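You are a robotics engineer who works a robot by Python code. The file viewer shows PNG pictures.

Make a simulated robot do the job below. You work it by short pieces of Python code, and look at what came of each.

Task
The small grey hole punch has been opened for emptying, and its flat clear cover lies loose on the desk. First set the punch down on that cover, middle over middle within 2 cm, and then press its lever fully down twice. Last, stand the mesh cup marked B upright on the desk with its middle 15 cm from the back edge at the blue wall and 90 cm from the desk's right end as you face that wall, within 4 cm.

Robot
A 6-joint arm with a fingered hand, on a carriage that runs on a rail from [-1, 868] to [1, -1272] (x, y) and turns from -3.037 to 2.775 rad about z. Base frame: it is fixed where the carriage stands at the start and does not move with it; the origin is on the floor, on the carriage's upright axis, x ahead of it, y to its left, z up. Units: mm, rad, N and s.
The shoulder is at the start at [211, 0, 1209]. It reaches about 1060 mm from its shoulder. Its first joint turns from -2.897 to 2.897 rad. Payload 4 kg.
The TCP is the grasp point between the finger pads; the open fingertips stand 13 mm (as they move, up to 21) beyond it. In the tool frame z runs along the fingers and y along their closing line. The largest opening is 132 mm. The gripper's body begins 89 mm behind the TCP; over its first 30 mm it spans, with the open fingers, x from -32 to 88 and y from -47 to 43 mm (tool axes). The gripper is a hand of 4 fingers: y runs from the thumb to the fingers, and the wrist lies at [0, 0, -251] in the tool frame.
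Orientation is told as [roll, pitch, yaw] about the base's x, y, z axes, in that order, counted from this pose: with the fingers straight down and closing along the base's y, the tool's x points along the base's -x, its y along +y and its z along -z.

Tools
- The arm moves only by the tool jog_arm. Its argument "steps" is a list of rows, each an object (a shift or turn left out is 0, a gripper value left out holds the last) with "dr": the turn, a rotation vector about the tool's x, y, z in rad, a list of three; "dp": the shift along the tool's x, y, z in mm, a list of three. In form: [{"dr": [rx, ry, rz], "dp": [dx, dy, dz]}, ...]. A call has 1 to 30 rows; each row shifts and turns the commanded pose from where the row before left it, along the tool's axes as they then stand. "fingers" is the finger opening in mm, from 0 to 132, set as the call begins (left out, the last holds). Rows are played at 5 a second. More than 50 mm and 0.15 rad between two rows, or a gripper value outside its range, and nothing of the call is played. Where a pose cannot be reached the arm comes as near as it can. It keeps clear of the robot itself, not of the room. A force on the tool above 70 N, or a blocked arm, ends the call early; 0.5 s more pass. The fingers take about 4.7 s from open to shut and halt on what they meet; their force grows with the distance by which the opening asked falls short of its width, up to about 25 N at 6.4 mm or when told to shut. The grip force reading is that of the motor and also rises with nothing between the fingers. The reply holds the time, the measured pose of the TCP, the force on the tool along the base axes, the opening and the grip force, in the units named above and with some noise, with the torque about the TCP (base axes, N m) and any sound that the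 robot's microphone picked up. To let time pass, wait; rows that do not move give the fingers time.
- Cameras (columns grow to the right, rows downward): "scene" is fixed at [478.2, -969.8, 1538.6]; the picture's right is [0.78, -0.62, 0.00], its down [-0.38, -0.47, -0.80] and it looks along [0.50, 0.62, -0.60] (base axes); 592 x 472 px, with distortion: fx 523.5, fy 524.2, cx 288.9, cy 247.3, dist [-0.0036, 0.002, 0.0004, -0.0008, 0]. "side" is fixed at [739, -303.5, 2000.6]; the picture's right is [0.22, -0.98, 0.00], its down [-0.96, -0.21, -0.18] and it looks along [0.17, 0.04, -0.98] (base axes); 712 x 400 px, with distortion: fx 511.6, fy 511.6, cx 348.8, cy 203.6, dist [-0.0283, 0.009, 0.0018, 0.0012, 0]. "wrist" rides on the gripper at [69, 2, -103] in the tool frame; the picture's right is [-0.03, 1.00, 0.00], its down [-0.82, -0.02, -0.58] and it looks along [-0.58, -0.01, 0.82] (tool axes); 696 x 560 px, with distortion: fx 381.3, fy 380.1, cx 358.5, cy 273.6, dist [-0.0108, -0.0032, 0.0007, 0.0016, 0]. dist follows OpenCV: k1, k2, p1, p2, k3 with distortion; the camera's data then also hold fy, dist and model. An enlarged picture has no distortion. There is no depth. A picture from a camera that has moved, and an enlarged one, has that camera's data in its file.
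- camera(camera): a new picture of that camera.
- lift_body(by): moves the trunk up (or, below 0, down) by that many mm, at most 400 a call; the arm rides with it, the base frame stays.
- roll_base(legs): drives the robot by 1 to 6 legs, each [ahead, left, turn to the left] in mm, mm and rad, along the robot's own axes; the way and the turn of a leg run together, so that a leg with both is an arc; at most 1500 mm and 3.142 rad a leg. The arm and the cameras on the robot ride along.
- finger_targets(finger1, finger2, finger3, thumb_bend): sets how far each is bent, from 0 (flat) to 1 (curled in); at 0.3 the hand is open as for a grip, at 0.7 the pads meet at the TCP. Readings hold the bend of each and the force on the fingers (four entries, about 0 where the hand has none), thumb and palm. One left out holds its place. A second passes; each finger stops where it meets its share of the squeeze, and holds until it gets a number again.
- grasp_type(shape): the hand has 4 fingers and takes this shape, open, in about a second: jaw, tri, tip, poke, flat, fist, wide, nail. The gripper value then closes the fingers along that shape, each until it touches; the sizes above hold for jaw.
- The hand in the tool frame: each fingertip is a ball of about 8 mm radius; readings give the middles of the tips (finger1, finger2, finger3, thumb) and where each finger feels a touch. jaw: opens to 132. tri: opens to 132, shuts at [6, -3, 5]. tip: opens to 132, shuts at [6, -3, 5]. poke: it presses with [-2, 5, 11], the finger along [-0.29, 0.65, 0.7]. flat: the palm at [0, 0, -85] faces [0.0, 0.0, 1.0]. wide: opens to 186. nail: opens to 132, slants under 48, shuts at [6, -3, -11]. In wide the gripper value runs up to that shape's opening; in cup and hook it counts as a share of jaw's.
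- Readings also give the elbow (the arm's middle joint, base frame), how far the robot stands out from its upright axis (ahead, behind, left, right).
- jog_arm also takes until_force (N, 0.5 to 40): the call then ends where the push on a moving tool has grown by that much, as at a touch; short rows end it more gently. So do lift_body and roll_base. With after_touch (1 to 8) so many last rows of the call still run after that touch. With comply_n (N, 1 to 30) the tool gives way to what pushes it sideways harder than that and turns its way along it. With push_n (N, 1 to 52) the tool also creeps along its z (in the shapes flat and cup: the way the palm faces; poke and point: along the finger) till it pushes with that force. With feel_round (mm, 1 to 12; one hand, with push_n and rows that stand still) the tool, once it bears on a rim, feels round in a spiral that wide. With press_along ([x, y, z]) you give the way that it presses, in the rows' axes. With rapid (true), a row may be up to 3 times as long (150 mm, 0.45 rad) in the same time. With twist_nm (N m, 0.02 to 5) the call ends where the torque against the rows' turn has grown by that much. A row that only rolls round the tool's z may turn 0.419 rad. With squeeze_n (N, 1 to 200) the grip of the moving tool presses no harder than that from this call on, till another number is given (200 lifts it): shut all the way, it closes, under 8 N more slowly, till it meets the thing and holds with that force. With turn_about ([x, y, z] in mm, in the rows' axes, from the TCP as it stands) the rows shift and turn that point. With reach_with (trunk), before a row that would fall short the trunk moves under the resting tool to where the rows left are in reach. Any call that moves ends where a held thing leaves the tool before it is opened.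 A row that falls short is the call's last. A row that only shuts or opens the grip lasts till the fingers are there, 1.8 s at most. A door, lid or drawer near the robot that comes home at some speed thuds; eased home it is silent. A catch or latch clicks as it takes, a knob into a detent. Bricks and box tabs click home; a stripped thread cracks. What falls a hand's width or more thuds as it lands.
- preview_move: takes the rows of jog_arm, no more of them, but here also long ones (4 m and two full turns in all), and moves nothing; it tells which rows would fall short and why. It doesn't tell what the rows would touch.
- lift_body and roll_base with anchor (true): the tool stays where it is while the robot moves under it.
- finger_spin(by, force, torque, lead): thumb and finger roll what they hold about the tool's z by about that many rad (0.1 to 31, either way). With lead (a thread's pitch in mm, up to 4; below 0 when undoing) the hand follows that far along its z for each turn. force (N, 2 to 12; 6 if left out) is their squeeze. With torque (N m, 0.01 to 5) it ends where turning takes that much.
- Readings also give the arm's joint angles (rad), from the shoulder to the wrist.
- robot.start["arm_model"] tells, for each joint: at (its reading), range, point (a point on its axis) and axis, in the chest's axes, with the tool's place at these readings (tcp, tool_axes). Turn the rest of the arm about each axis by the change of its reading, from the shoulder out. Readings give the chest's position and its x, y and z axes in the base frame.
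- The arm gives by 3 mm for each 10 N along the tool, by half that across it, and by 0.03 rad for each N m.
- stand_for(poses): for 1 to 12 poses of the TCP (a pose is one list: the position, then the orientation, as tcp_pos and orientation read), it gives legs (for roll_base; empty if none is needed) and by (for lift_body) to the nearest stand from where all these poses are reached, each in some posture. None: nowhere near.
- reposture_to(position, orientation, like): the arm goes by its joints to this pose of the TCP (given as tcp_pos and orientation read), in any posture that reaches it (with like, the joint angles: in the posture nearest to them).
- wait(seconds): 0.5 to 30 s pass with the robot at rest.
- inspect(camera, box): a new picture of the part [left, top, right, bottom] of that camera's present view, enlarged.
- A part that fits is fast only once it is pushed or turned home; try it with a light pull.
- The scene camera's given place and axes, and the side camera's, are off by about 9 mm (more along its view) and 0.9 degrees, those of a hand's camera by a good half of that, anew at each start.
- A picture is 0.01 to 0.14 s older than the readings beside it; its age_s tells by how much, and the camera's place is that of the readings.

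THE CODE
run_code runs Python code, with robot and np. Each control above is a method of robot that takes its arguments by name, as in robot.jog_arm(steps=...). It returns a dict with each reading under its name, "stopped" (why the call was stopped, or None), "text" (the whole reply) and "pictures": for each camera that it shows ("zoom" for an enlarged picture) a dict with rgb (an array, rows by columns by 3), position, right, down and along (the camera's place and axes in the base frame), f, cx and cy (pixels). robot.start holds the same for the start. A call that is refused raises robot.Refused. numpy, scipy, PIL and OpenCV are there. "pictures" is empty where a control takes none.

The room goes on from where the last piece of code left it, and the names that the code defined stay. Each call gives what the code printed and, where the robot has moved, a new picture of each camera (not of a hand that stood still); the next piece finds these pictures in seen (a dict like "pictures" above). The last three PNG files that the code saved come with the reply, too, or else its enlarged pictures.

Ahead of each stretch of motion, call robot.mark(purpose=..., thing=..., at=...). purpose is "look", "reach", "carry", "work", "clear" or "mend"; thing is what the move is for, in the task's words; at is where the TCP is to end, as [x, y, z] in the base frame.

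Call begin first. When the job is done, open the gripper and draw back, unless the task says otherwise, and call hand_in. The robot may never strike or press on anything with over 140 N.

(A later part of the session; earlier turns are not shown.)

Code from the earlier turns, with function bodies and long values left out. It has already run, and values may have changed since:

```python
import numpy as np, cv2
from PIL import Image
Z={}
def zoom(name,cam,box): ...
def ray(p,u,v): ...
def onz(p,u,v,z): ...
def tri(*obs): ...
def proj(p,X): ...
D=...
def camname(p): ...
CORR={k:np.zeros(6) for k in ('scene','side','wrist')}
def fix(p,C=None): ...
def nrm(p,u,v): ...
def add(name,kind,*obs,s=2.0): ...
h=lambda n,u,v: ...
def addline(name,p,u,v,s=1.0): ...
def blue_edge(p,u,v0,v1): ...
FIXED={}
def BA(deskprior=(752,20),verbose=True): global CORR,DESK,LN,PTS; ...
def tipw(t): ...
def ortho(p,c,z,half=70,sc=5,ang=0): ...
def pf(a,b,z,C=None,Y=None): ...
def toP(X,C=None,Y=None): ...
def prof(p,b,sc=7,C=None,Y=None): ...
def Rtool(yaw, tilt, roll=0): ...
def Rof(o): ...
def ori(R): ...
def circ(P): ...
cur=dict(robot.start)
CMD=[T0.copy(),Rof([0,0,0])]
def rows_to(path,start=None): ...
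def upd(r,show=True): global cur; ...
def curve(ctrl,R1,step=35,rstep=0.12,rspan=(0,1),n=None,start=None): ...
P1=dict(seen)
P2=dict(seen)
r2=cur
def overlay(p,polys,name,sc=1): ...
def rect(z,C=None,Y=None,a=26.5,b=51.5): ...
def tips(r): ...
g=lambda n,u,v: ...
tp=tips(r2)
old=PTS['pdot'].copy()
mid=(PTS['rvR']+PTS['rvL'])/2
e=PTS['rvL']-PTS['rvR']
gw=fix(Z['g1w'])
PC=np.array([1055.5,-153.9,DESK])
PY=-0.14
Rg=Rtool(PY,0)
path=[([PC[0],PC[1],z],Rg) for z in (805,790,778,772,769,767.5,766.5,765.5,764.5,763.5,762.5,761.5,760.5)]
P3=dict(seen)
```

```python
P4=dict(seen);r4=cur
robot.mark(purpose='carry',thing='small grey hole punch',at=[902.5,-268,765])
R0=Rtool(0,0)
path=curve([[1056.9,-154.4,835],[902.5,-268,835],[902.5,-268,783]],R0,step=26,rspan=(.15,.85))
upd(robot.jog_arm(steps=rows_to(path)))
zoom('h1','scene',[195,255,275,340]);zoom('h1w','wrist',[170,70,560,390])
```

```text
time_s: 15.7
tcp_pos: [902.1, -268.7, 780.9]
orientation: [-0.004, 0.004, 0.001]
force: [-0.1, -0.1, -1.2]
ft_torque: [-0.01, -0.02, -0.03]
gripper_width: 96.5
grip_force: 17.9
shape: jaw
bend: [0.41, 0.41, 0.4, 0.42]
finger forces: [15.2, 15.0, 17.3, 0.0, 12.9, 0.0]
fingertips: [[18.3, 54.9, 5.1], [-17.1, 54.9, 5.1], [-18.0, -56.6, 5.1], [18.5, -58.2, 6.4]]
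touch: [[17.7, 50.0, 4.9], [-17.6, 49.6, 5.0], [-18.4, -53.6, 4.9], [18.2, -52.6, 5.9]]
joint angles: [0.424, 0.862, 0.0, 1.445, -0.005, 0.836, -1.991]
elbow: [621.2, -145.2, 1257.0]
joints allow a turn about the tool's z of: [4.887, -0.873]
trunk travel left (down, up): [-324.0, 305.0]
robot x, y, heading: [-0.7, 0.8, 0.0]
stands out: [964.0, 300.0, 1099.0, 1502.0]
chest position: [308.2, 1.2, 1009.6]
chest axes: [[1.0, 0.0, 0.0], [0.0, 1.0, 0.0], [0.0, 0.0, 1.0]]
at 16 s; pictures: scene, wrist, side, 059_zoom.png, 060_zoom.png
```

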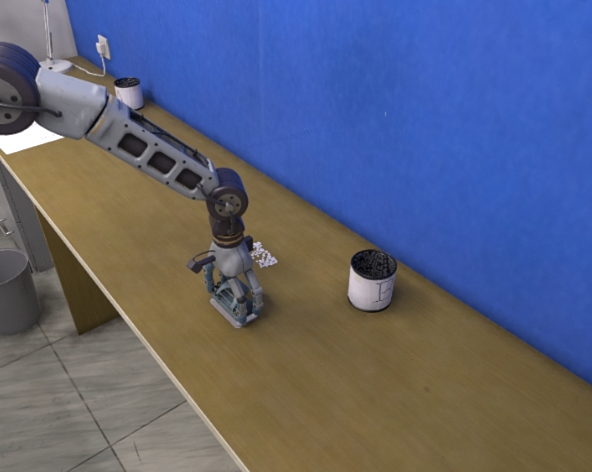

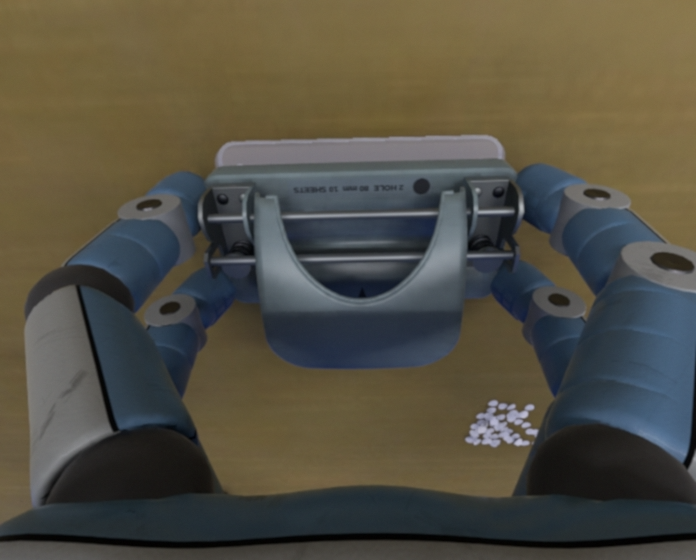

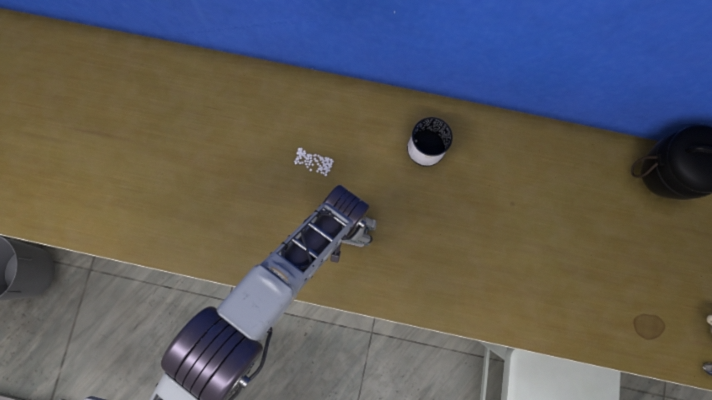

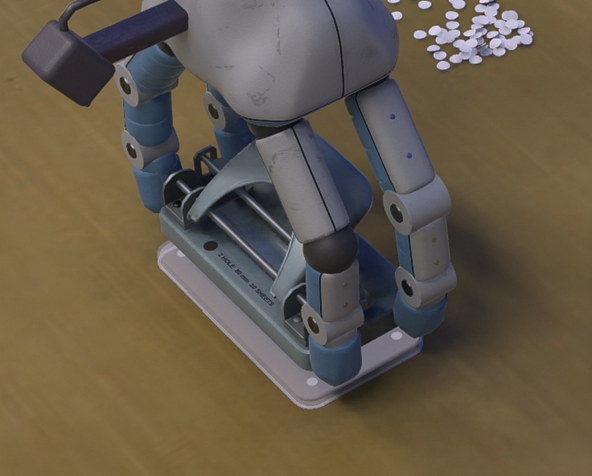

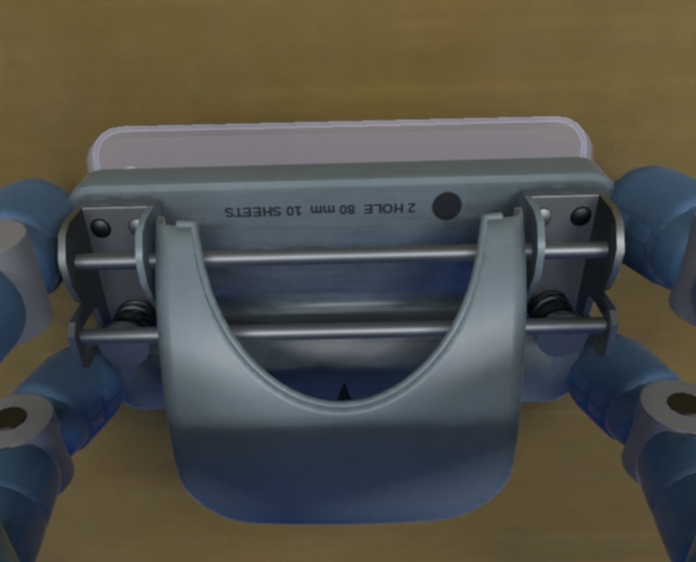

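```python
P5=dict(seen);r5=cur
add('pdot','free',(P3['wrist'],424.5,187.5),s=1);add('s3','desk',(P3['wrist'],347,50),s=2)
add('rvR','free',(P3['wrist'],223,200.5),s=1);add('rvL','free',(P3['wrist'],503,193.5),s=1)
BA(deskprior=(750.3,.6),verbose=False);COV=np.mean([PTS[k] for k in D],0);print(DESK,COV,LN,CORR)
hw,hs=fix(Z['h1w']),fix(Z['h1'])
dz=780.9-763.4
print('cover near',[onz(hw,u,v,DESK+.5).round(1) for u,v in [(130,125),(350,120),(550,116)]])
print('cover sides',[onz(hw,u,v,DESK+4).round(1) for u,v in [(86,163),(594,152)]])
print('punch near',[onz(hw,u,v,DESK+dz).round(1) for u,v in [(110,169),(350,163),(570,157)]])
print('rivets',[onz(hw,u,v,PTS['rvL'][2]+dz).round(1) for u,v in [(100,228),(580,216)]])
print('dot',tri((hw,446,205),(hs,210,245)),'was',toP(PTS['pdot']))
print('cover dots in scene',onz(hs,312,381,DESK+1.3),onz(hs,397,335,DESK+1.3),PTS['nr'],PTS['fr'])
print('scene punch bottom',[onz(hs,u,v,DESK+dz).round(1) for u,v in [(170,240),(290,365),(365,349),(390,336)]])
print('scene cover bottom',[onz(hs,u,v,DESK+.5).round(1) for u,v in [(170,280),(285,396),(335,402),(405,364)]])
overlay(Z['h1'],[rect(0,[COV[0],COV[1],DESK+dz],0),rect(0,[COV[0],COV[1],DESK],0,28,53)],'o2.png',2)
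overlay(Z['h1w'],[rect(0,[COV[0],COV[1],DESK+dz],0),rect(0,[COV[0],COV[1],DESK],0,28,53)],'o1.png',2)
```

```text
750.4700354035201 [ 901.84083732 -267.12458893  751.87092414] [1299.21434904  715.41888231    0.00081657] {'scene': array([-0.00300754,  0.00512112,  0.00182547,  4.18468151,  4.04059441,  9.58616568]), 'side': array([ 0.00163123,  0.00730078,  0.00522958,  0.94159339, -5.49070757,  9.16255774]), 'wrist': array([-0.00648004,  0.00192237, -0.00184254,  0.59918355,  4.44774522, -7.52326781])}
cover near [array([ 871.9, -311.5,  751. ]), array([ 871.9, -265.8,  751. ]), array([ 871.9, -224.7,  751. ])]
cover sides [array([ 878.5, -321.2,  754.5]), array([ 878.4, -215.5,  754.5])]
punch near [array([ 875.2, -311.6,  768. ]), array([ 875. , -266.1,  768. ]), array([ 874.7, -224.9,  768. ])]
rivets [array([ 881.7, -311.4,  780.1]), array([ 881.2, -225.4,  780.1])]
dot (array([ 880.7, -248.7,  776. ]), [0.3, 0.3]) was [-20.4  20.8   6.1]
cover dots in scene [ 883.12864015 -310.3659138   751.7700354 ] [ 921.34927296 -310.60435665  751.7700354 ] [ 882.72039402 -311.10292378  751.89512108] [ 920.8383176  -311.18110683  751.85730914]
scene punch bottom [array([ 875. , -229.1,  768. ]), array([ 873.2, -312.5,  768. ]), array([ 899. , -322.8,  768. ]), array([ 910. , -323.1,  768. ])]
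scene cover bottom [array([ 871.7, -231.6,  751. ]), array([ 871.6, -309.8,  751. ]), array([ 884. , -323.7,  751. ]), array([ 915.2, -324.1,  751. ])]
at 16 s; pictures: o2.png, o1.png
```

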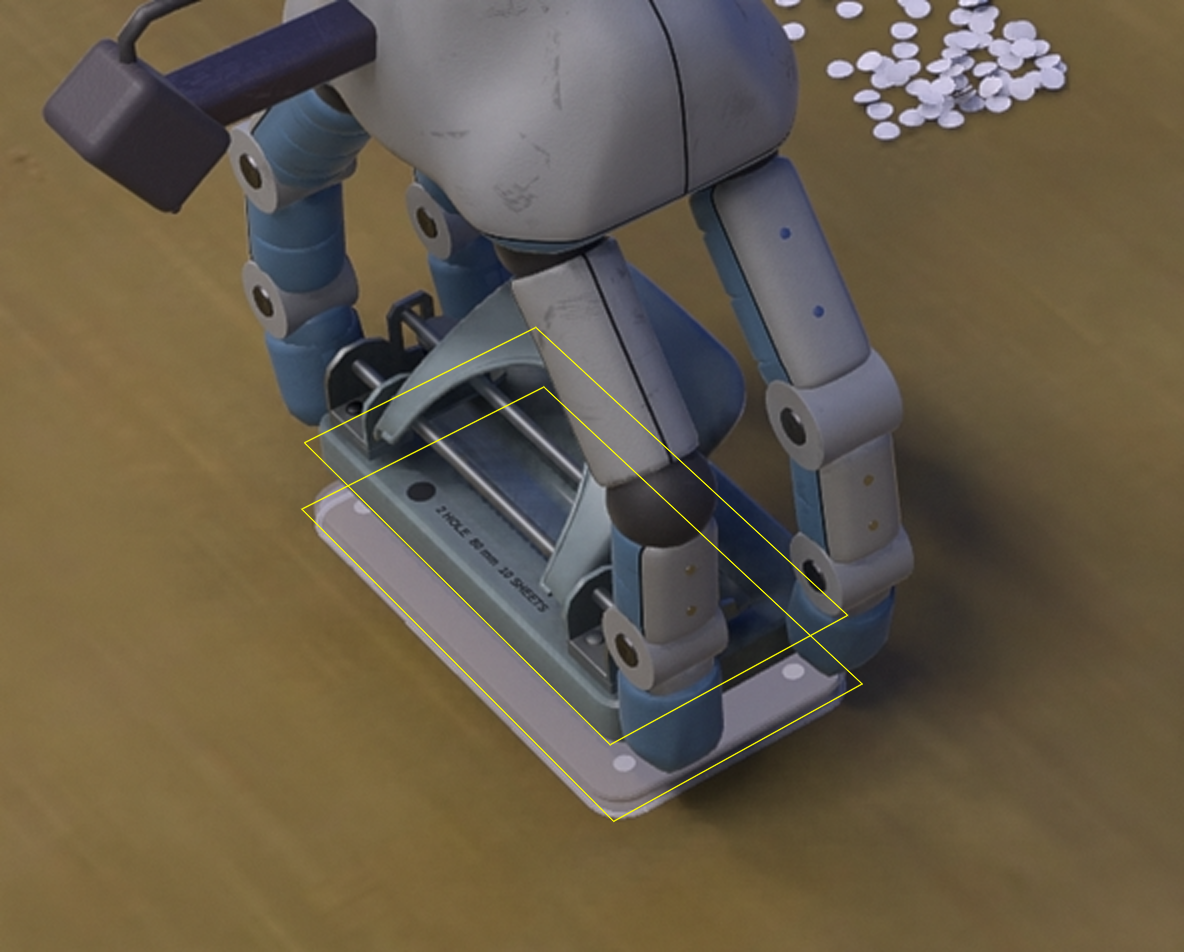

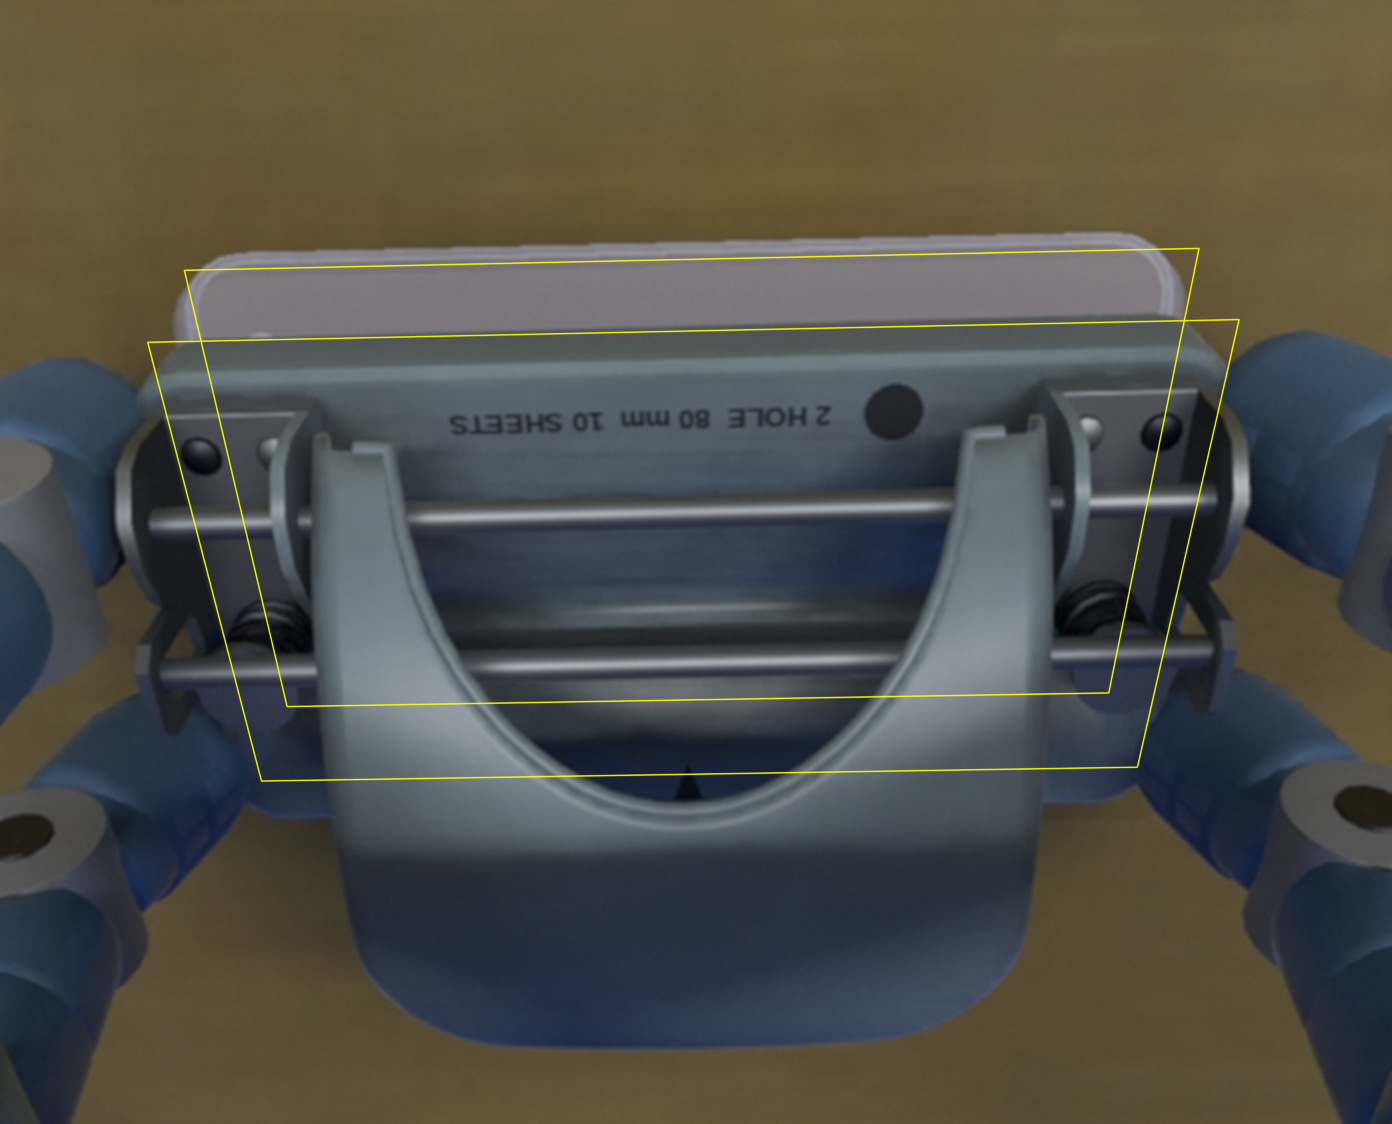

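```python
Rp=Rtool(-0.003,0)
path=[([901.2,-268.5,z],Rp) for z in (776,772,770,768.5,767.5,766.5,765.5,764.5,763.5,762.5,761.5)]
upd(robot.jog_arm(steps=rows_to(path),until_force=5))
zoom('i1','scene',[195,262,275,340]);zoom('i1w','wrist',[170,70,560,390])
```

```text
time_s: 17.6
tcp_pos: [899.0, -269.8, 769.2]
orientation: [0.001, -0.002, 0.001]
force: [0.1, -0.6, 0.9]
ft_torque: [-0.07, 0.03, 0.0]
gripper_width: 95.8
grip_force: 18.1
shape: jaw
bend: [0.41, 0.41, 0.4, 0.42]
finger forces: [15.5, 15.8, 18.1, 0.1, 13.5, 0.1]
fingertips: [[18.3, 54.9, 5.1], [-17.1, 54.9, 5.1], [-18.0, -56.6, 5.1], [18.5, -58.2, 6.4]]
touch: [[18.8, 50.1, 4.7], [-18.2, 51.1, 4.7], [-17.6, -52.2, 4.5], [18.3, -52.7, 5.4]]
joint angles: [0.428, 0.874, 0.0, 1.456, 0.003, 0.812, -2.0]
elbow: [626.3, -143.4, 1248.5]
joints allow a turn about the tool's z of: [4.887, -0.873]
trunk travel left (down, up): [-324.0, 304.0]
robot x, y, heading: [-0.7, 0.8, 0.0]
stands out: [962.0, 300.0, 1099.0, 1502.0]
chest position: [308.2, 1.2, 1009.6]
chest axes: [[1.0, 0.0, 0.0], [0.0, 1.0, 0.0], [0.0, 0.0, 1.0]]
stopped in row 7: the force on the tool changed by as much as was asked; the commanded pose now lies on the row's line, as far along as the tool got
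at 18 s; pictures: scene, wrist, side, 063_zoom.png, 064_zoom.png
```

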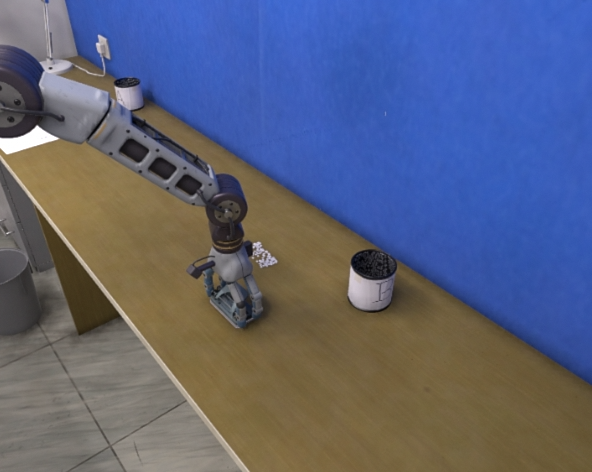

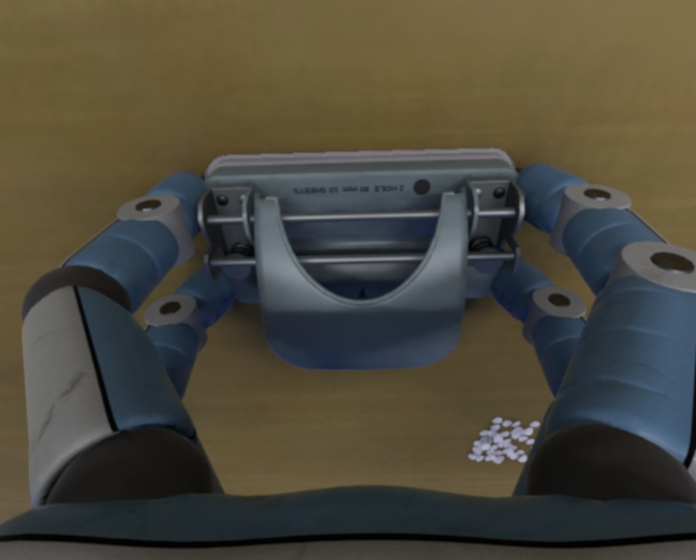

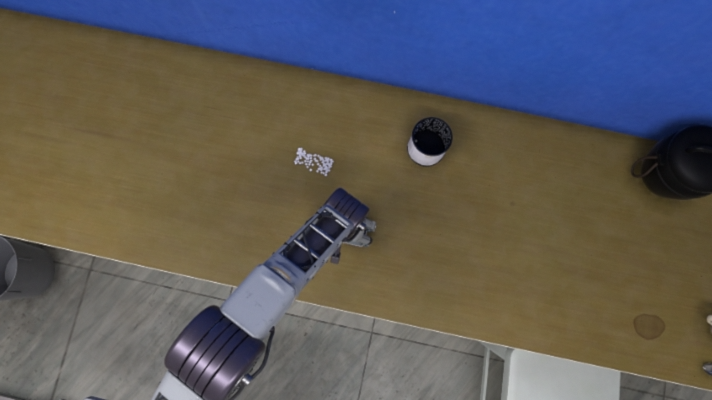

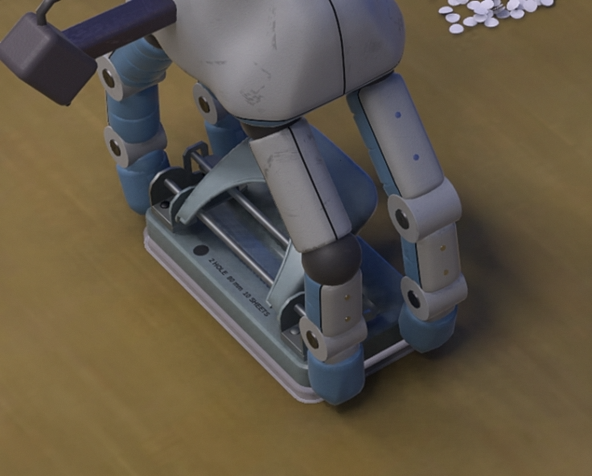

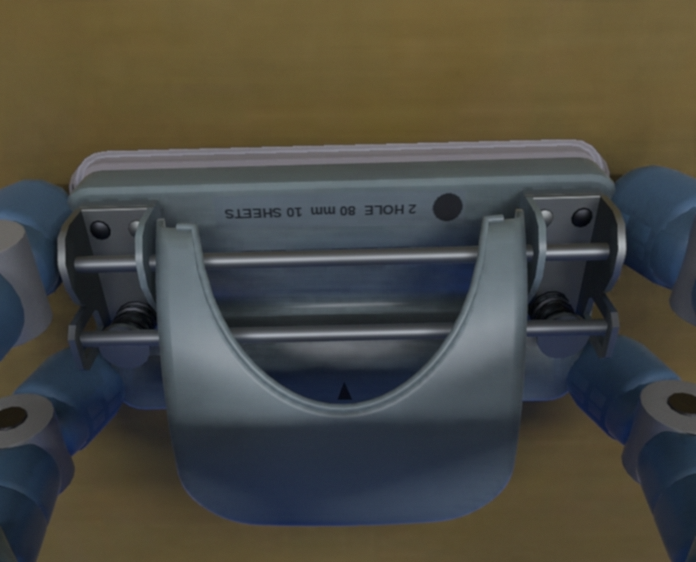

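```python
iw,is_=fix(Z['i1w']),fix(Z['i1']);dz=5.5
print('cover near',[onz(iw,u,v,DESK+.5).round(1) for u,v in [(120,150),(350,144),(560,139)]])
print('cover sides',[onz(iw,u,v,DESK+5).round(1) for u,v in [(70,185),(610,174)]])
print('punch near',[onz(iw,u,v,DESK+dz).round(1) for u,v in [(110,170),(350,164),(570,158)]])
print('rivets',[onz(iw,u,v,PTS['rvL'][2]+dz).round(1) for u,v in [(100,229),(581,217)]])
print('dot',tri((iw,447,206),(is_,201,250)))
zoom('i2','wrist',[190,135,280,205]);zoom('i3','wrist',[450,130,540,200]);zoom('i4','scene',[215,295,262,335])
```

```text
cover near [array([ 871.8, -310.3,  751. ]), array([ 871.7, -265.5,  751. ]), array([ 871.6, -224.9,  751. ])]
cover sides [array([ 876.9, -319.9,  755.5]), array([ 877.2, -215.6,  755.5])]
punch near [array([ 873.9, -311.3,  756. ]), array([ 873.9, -265.6,  756. ]), array([ 873.7, -224.1,  756. ])]
rivets [array([ 880.5, -311.3,  768.1]), array([ 880.2, -224.4,  768.1])]
dot (array([ 879.6, -248. ,  764.1]), [0.3, 0.3])
at 18 s; pictures: 066_zoom.png, 067_zoom.png, 068_zoom.png
```

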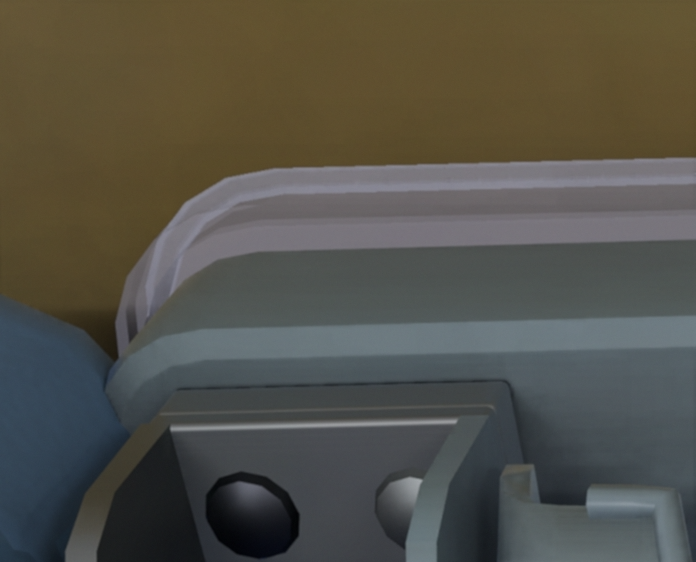

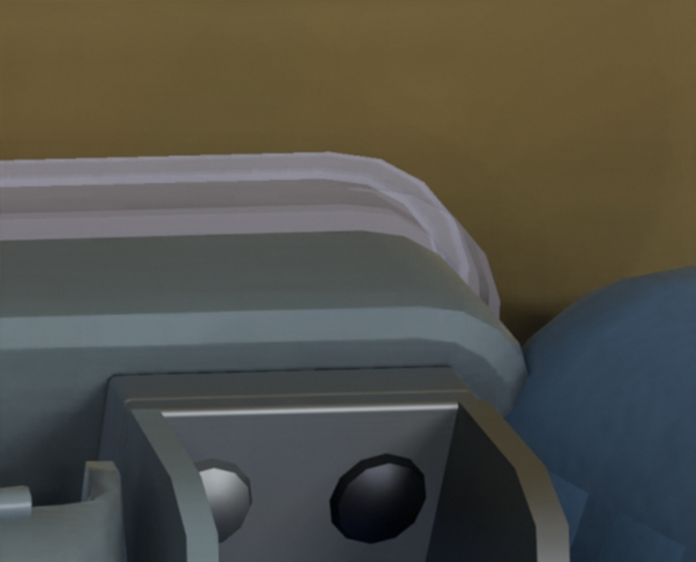

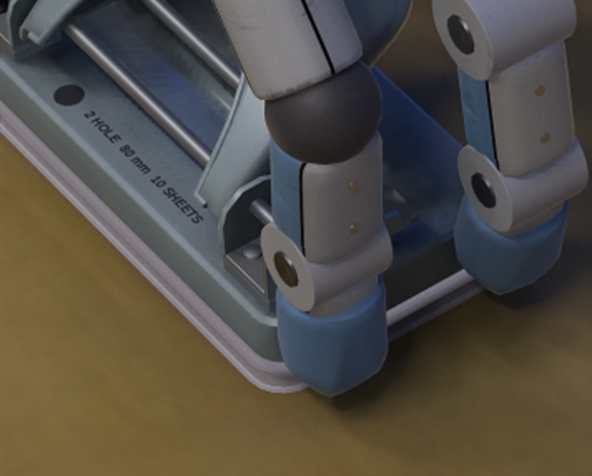

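```python
P6=dict(seen);r6=cur
PC2=np.array([900.2,-267.9,756.0])
robot.mark(purpose='clear',thing='small grey hole punch',at=[900,-269.5,803])
p=CMD[0].copy();R=CMD[1]
path=[(p,R),(p,R),(p,R),(p+[0,0,4],R),(p+[0,0,17],R0),(p+[1,0,34],R0)]
r=upd(robot.jog_arm(steps=rows_to(path),fingers=116,squeeze_n=200))
if r['stopped'] is None and r['gripper_width']>110:
    robot.mark(purpose='reach',thing='lever of the hole punch',at=[930,-268.5,822])
    pts=[(902,816),(905,825),(908,830),(911,832),(914,833),(917,833),(919.5,833),(922,832.5),(924,832),(925.5,831),(927,830),(928,829),(929,828),(929.5,827),(930,826),(930,825),(930,824),(930,823),(930,822)]
    upd(robot.jog_arm(steps=rows_to([([x,-268.5,z],R0) for x,z in pts]),fingers=0))
zoom('j1','scene',[195,255,275,335])
```

```text
time_s: 20.3
tcp_pos: [902.3, -269.6, 802.6]
orientation: [0.003, -0.003, 0.0]
force: [0.2, -0.2, 0.4]
ft_torque: [0.02, -0.02, 0.01]
gripper_width: 117.0
grip_force: 0.0
shape: jaw
bend: [0.35, 0.35, 0.35, 0.35]
finger forces: [0.0, 0.0, 0.1, 0.1, 0.0, 0.0]
fingertips: [[17.6, 66.1, 4.7], [-18.6, 66.0, 4.9], [-18.4, -65.0, 4.8], [17.8, -66.1, 5.9]]
joint angles: [0.428, 0.827, 0.0, 1.445, 0.005, 0.867, -2.004]
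elbow: [615.0, -141.3, 1268.7]
joints allow a turn about the tool's z of: [4.887, -0.873]
trunk travel left (down, up): [-324.0, 304.0]
robot x, y, heading: [-0.7, 0.8, 0.0]
stands out: [962.0, 300.0, 1099.0, 1502.0]
chest position: [308.1, 1.2, 1009.6]
chest axes: [[1.0, 0.0, 0.0], [0.0, 1.0, 0.0], [0.0, 0.0, 1.0]]
time_s: 24.6
tcp_pos: [929.8, -267.9, 823.6]
orientation: [0.003, -0.002, 0.0]
force: [-0.7, 0.9, 0.0]
ft_torque: [-0.03, -0.01, 0.03]
gripper_width: 0.0
grip_force: 0.0
shape: jaw
bend: [0.7, 0.7, 0.7, 0.69]
finger forces: [0.0, 0.0, 0.1, 0.0, 0.1, 0.1]
fingertips: [[18.5, 7.5, 6.3], [-17.8, 7.8, 5.9], [-17.9, -6.3, 6.1], [17.3, -9.3, 5.2]]
joint angles: [0.408, 0.855, 0.0, 1.326, 0.005, 0.958, -1.983]
elbow: [624.7, -139.7, 1254.5]
joints allow a turn about the tool's z of: [4.887, -1.047]
trunk travel left (down, up): [-324.0, 304.0]
robot x, y, heading: [-0.7, 0.8, 0.0]
stands out: [988.0, 300.0, 1099.0, 1502.0]
chest position: [308.1, 1.2, 1009.6]
chest axes: [[1.0, 0.0, 0.0], [0.0, 1.0, 0.0], [0.0, 0.0, 1.0]]
at 25 s; pictures: scene, wrist, side, 071_zoom.png
```

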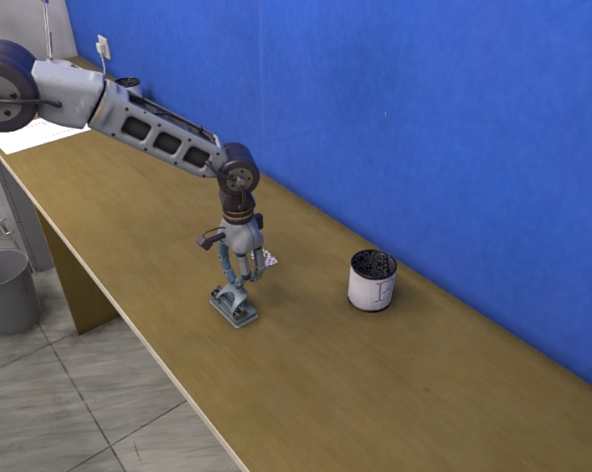

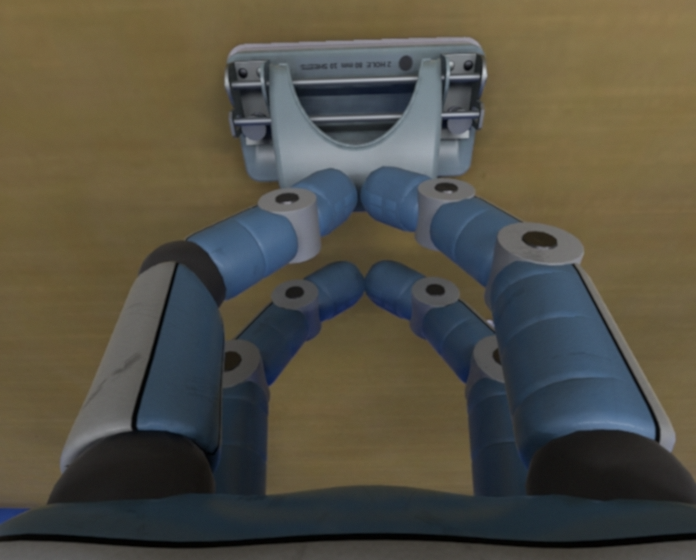

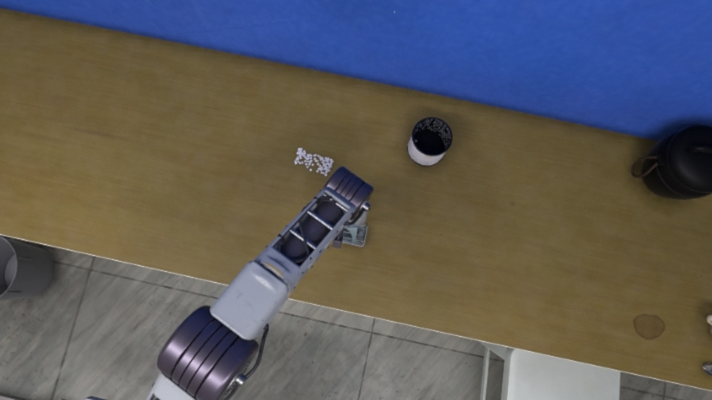

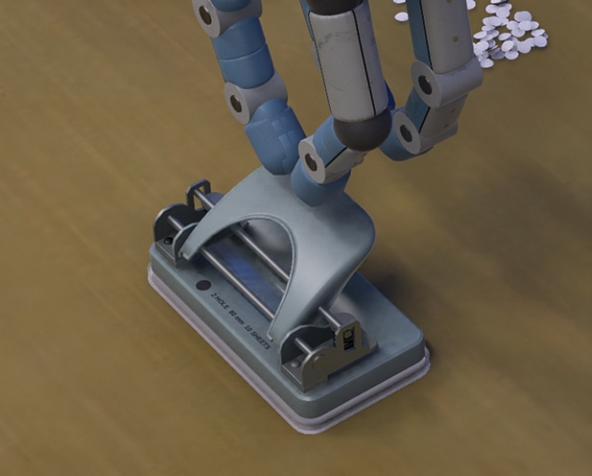

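```python
zoom('k0','scene',[205,272,265,332])
robot.mark(purpose='work',thing='lever of the hole punch',at=[937.5,-268,795])
def arcx(z): return float(np.interp(-z,[-813,-809,-805,-801,-797,-793,-788],[930,932.6,934.7,936.2,937.2,937.7,938]))
zs=[818,814]+list(np.arange(812,785,-1.5))
upd(robot.jog_arm(steps=rows_to([([arcx(z),-268,z],R0) for z in zs]),until_force=22))
zoom('k1','scene',[205,272,265,332]);zoom('k1w','wrist',[190,20,530,290])
```

```text
time_s: 29.5
tcp_pos: [938.7, -267.8, 799.1]
orientation: [-0.007, 0.016, 0.003]
force: [-1.7, -0.9, 10.1]
ft_torque: [-0.01, 0.26, -0.02]
gripper_width: 0.0
grip_force: 24.8
shape: jaw
bend: [0.72, 0.71, 0.71, 0.71]
finger forces: [0.0, 0.1, 0.1, 0.1, 0.1, 0.1]
fingertips: [[18.4, 4.7, 4.6], [-17.8, 5.5, 5.5], [-18.5, -5.1, 4.6], [19.2, -5.1, 3.3]]
joint angles: [0.396, 0.911, 0.0, 1.285, -0.014, 0.956, -1.962]
elbow: [640.4, -137.8, 1235.0]
joints allow a turn about the tool's z of: [4.887, -1.047]
trunk travel left (down, up): [-324.0, 304.0]
robot x, y, heading: [-0.7, 0.8, 0.0]
stands out: [1001.0, 300.0, 1099.0, 1502.0]
chest position: [307.9, 1.2, 1009.7]
chest axes: [[1.0, -0.0001, 0.0003], [0.0001, 1.0, -0.0001], [-0.0003, 0.0001, 1.0]]
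heard: thud
stopped in row 20: the force on the tool changed by as much as was asked; the commanded pose now lies on the row's line, as far along as the tool got
at 30 s; pictures: scene, wrist, side, 073_zoom.png, 075_zoom.png, 076_zoom.png
```

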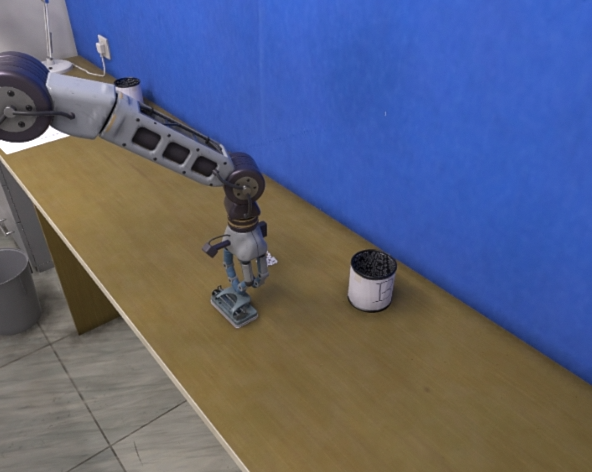

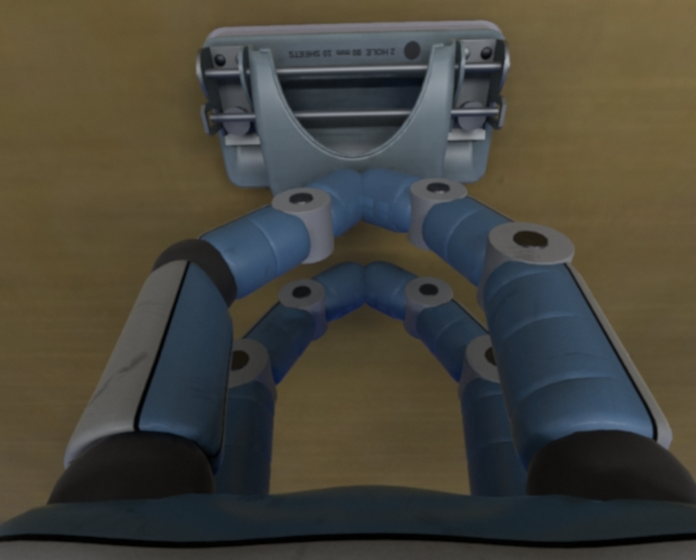

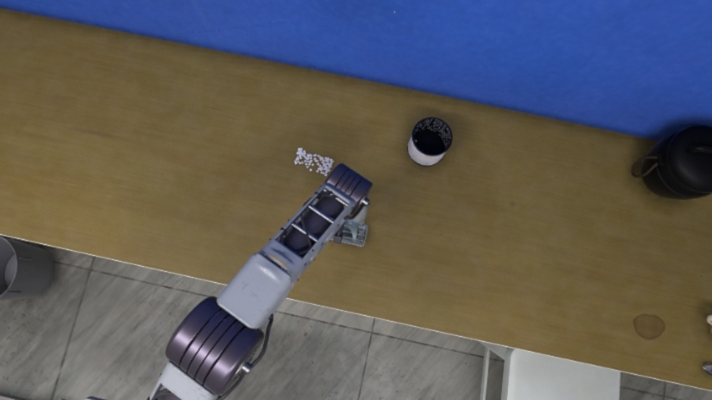

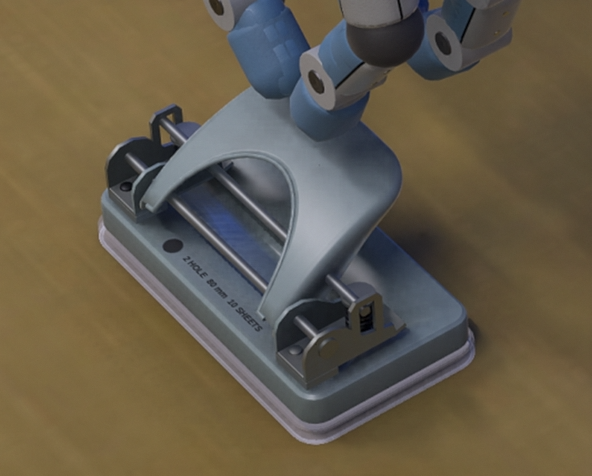

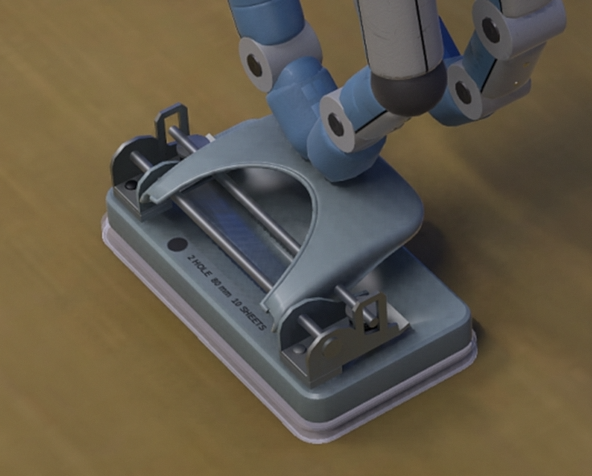

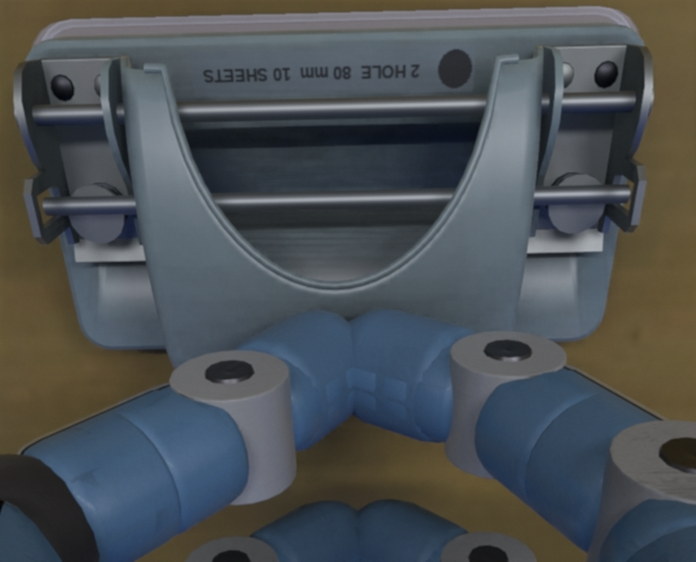

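```python
P7=dict(seen);r7=cur
def ony(p,u,v,y):
    o,d=ray(p,u,v); return o+d*(y-o[1])/d[1]
def lever(p,piv,rod):
    q=fix(p);a=ony(q,*piv,PC2[1]-47.5);b=ony(q,*rod,PC2[1]-46);e=b-a;return a.round(1),b.round(1),np.degrees(np.arctan2(e[2],e[0])).round(1),np.hypot(e[0],e[2]).round(1)
print(lever(Z['k0'],(327,344),(366,309)),lever(Z['k1'],(331,343),(371,323)))
for n,uv,pv in (('k0',(277,161),0),('k1',(291,173),1)):
    X=ony(fix(Z[n]),*uv,PC2[1]);e=X-[883.7+pv,0,774.5];print(X.round(1),np.degrees(np.arctan2(e[2],e[0])),np.hypot(e[0],e[2]))
Image.fromarray(np.hstack([prof(fix(Z[n]),-46.5,C=PC2,Y=0) for n in ('k0','k1')])).save('o.png')
```

```text
(array([ 884. , -315.4,  777.1]), array([ 897.3, -313.9,  780.2]), np.float64(12.9), np.float64(13.7)) (array([ 885.2, -315.4,  776.7]), array([ 898.5, -313.9,  774.5]), np.float64(-9.7), np.float64(13.5))
[ 902.2 -267.9  795.9] 49.11940118196488 28.283553685431855
[ 906.1 -267.9  789.4] 34.80328339314393 26.10910558842431
at 30 s; pictures: o.png
```

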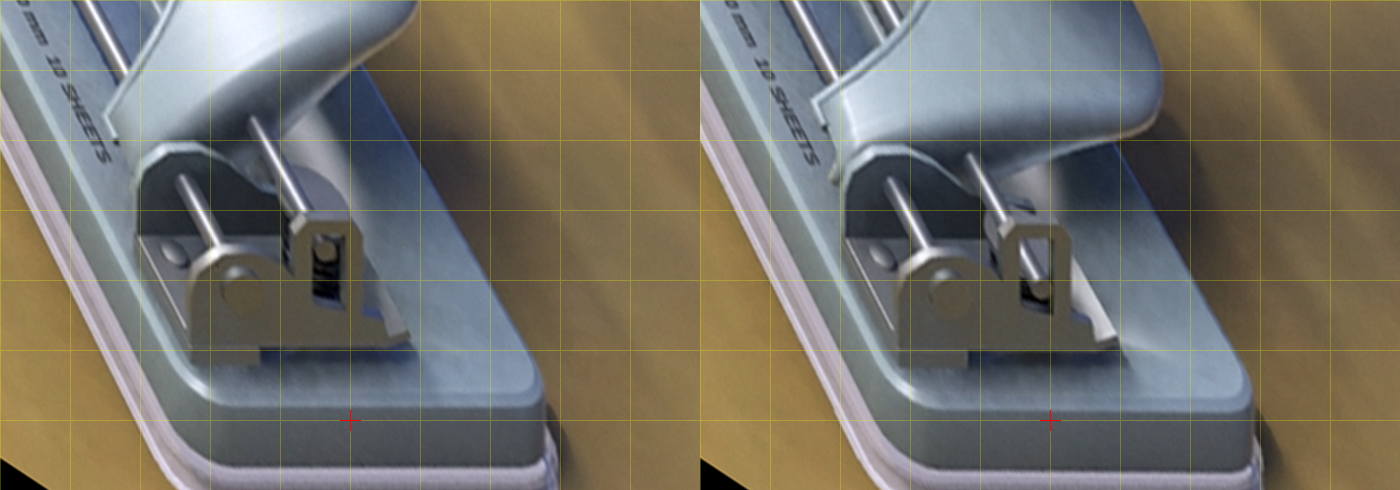

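```python
upd(robot.jog_arm(steps=[{'dp':[0,0,2.5]},{'dp':[0,0,2.5]},{'dp':[0,0,2]},{'dp':[0,0,1.5]}]))
zoom('k2','scene',[205,272,265,332])
Image.fromarray(np.hstack([prof(fix(Z[n]),-46.5,C=PC2,Y=0) for n in ('k1','k2')])).save('o.png')
Image.fromarray(Z['k2']['rgb']).save('o2.png')
```

```text
time_s: 30.4
tcp_pos: [938.6, -268.9, 795.4]
orientation: [-0.006, 0.006, -0.008]
force: [-1.3, 1.5, 18.6]
ft_torque: [0.01, 0.45, -0.04]
gripper_width: 0.0
grip_force: 25.0
shape: jaw
bend: [0.72, 0.71, 0.71, 0.71]
finger forces: [0.0, 0.0, 0.0, 0.0, 0.1, 0.1]
fingertips: [[18.4, 4.7, 4.6], [-17.8, 5.5, 5.5], [-18.5, -5.1, 4.6], [19.2, -5.1, 3.3]]
joint angles: [0.398, 0.915, 0.0, 1.288, -0.01, 0.944, -1.957]
elbow: [640.5, -139.2, 1234.9]
joints allow a turn about the tool's z of: [4.887, -1.047]
trunk travel left (down, up): [-324.0, 304.0]
robot x, y, heading: [-0.7, 0.8, 0.0]
stands out: [1000.0, 300.0, 1098.0, 1502.0]
chest position: [307.6, 1.5, 1009.9]
chest axes: [[1.0, 0.0002, 0.0006], [-0.0002, 1.0, -0.0002], [-0.0006, 0.0002, 1.0]]
at 30 s; pictures: scene, wrist, side, o.png, o2.png
```

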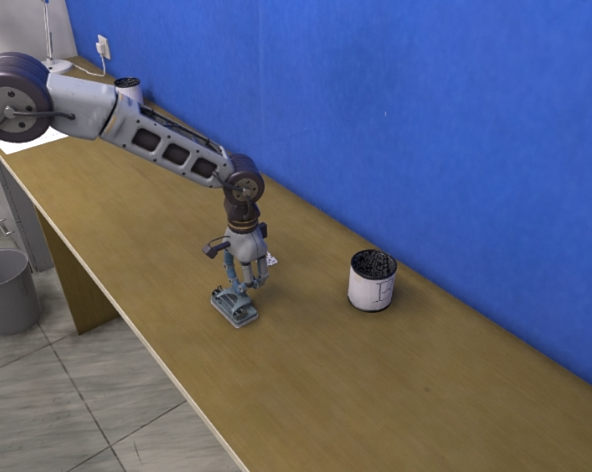

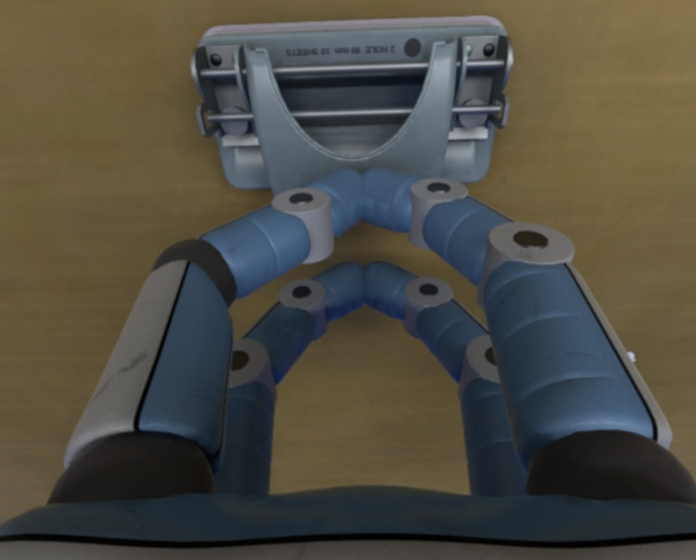

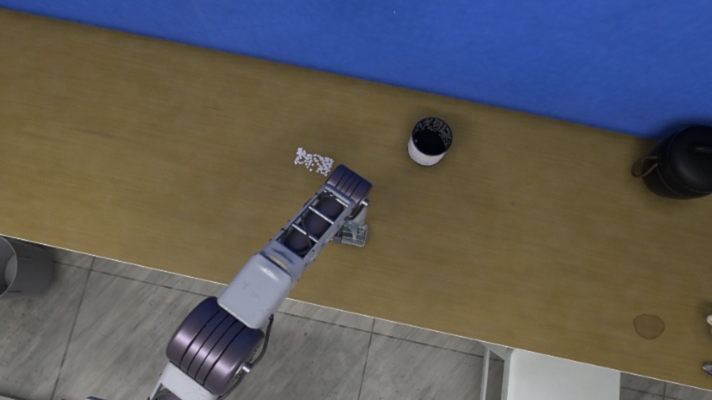

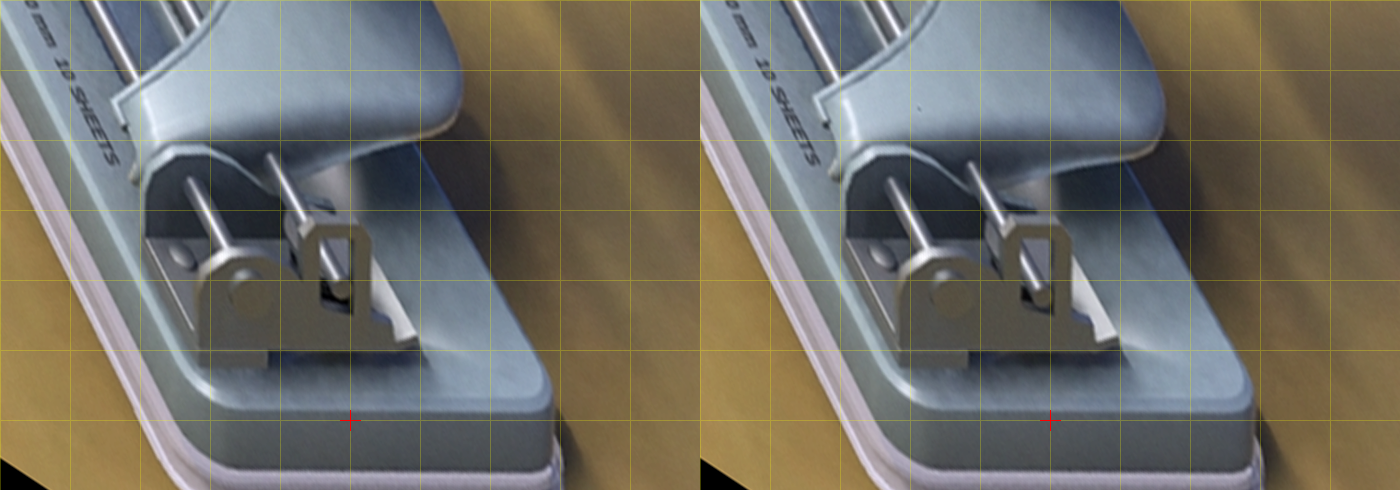

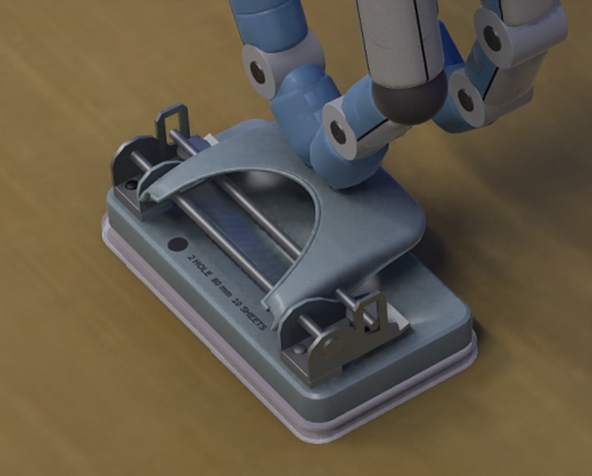

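```python
upd(robot.jog_arm(steps=[{'dp':[0,0,2]},{'dp':[0,0,2]}]))
zoom('k3','scene',[205,272,265,332])
Image.fromarray(np.hstack([prof(fix(Z[n]),-46.5,C=PC2,Y=0) for n in ('k2','k3')])).save('o.png')
Image.fromarray(Z['k3']['rgb']).save('o2.png')
```

```text
time_s: 31.0
tcp_pos: [938.6, -269.0, 795.2]
orientation: [-0.008, 0.008, -0.008]
force: [0.0, 1.7, 27.2]
ft_torque: [-0.02, 0.61, -0.01]
gripper_width: 0.0
grip_force: 25.0
shape: jaw
bend: [0.72, 0.71, 0.71, 0.71]
finger forces: [0.1, 0.0, 0.0, 0.1, 0.0, 0.0]
fingertips: [[18.4, 4.7, 4.6], [-17.8, 5.5, 5.5], [-18.5, -5.1, 4.6], [19.2, -5.1, 3.3]]
joint angles: [0.398, 0.916, 0.0, 1.286, -0.014, 0.946, -1.953]
elbow: [640.5, -139.2, 1234.9]
joints allow a turn about the tool's z of: [4.887, -1.047]
trunk travel left (down, up): [-324.0, 304.0]
robot x, y, heading: [-0.7, 0.8, 0.0]
stands out: [1001.0, 300.0, 1099.0, 1502.0]
chest position: [305.4, -0.4, 1009.8]
chest axes: [[1.0, 0.0, 0.0008], [0.0, 1.0, -0.0003], [-0.0008, 0.0003, 1.0]]
at 31 s; pictures: scene, wrist, side, o.png, o2.png
```

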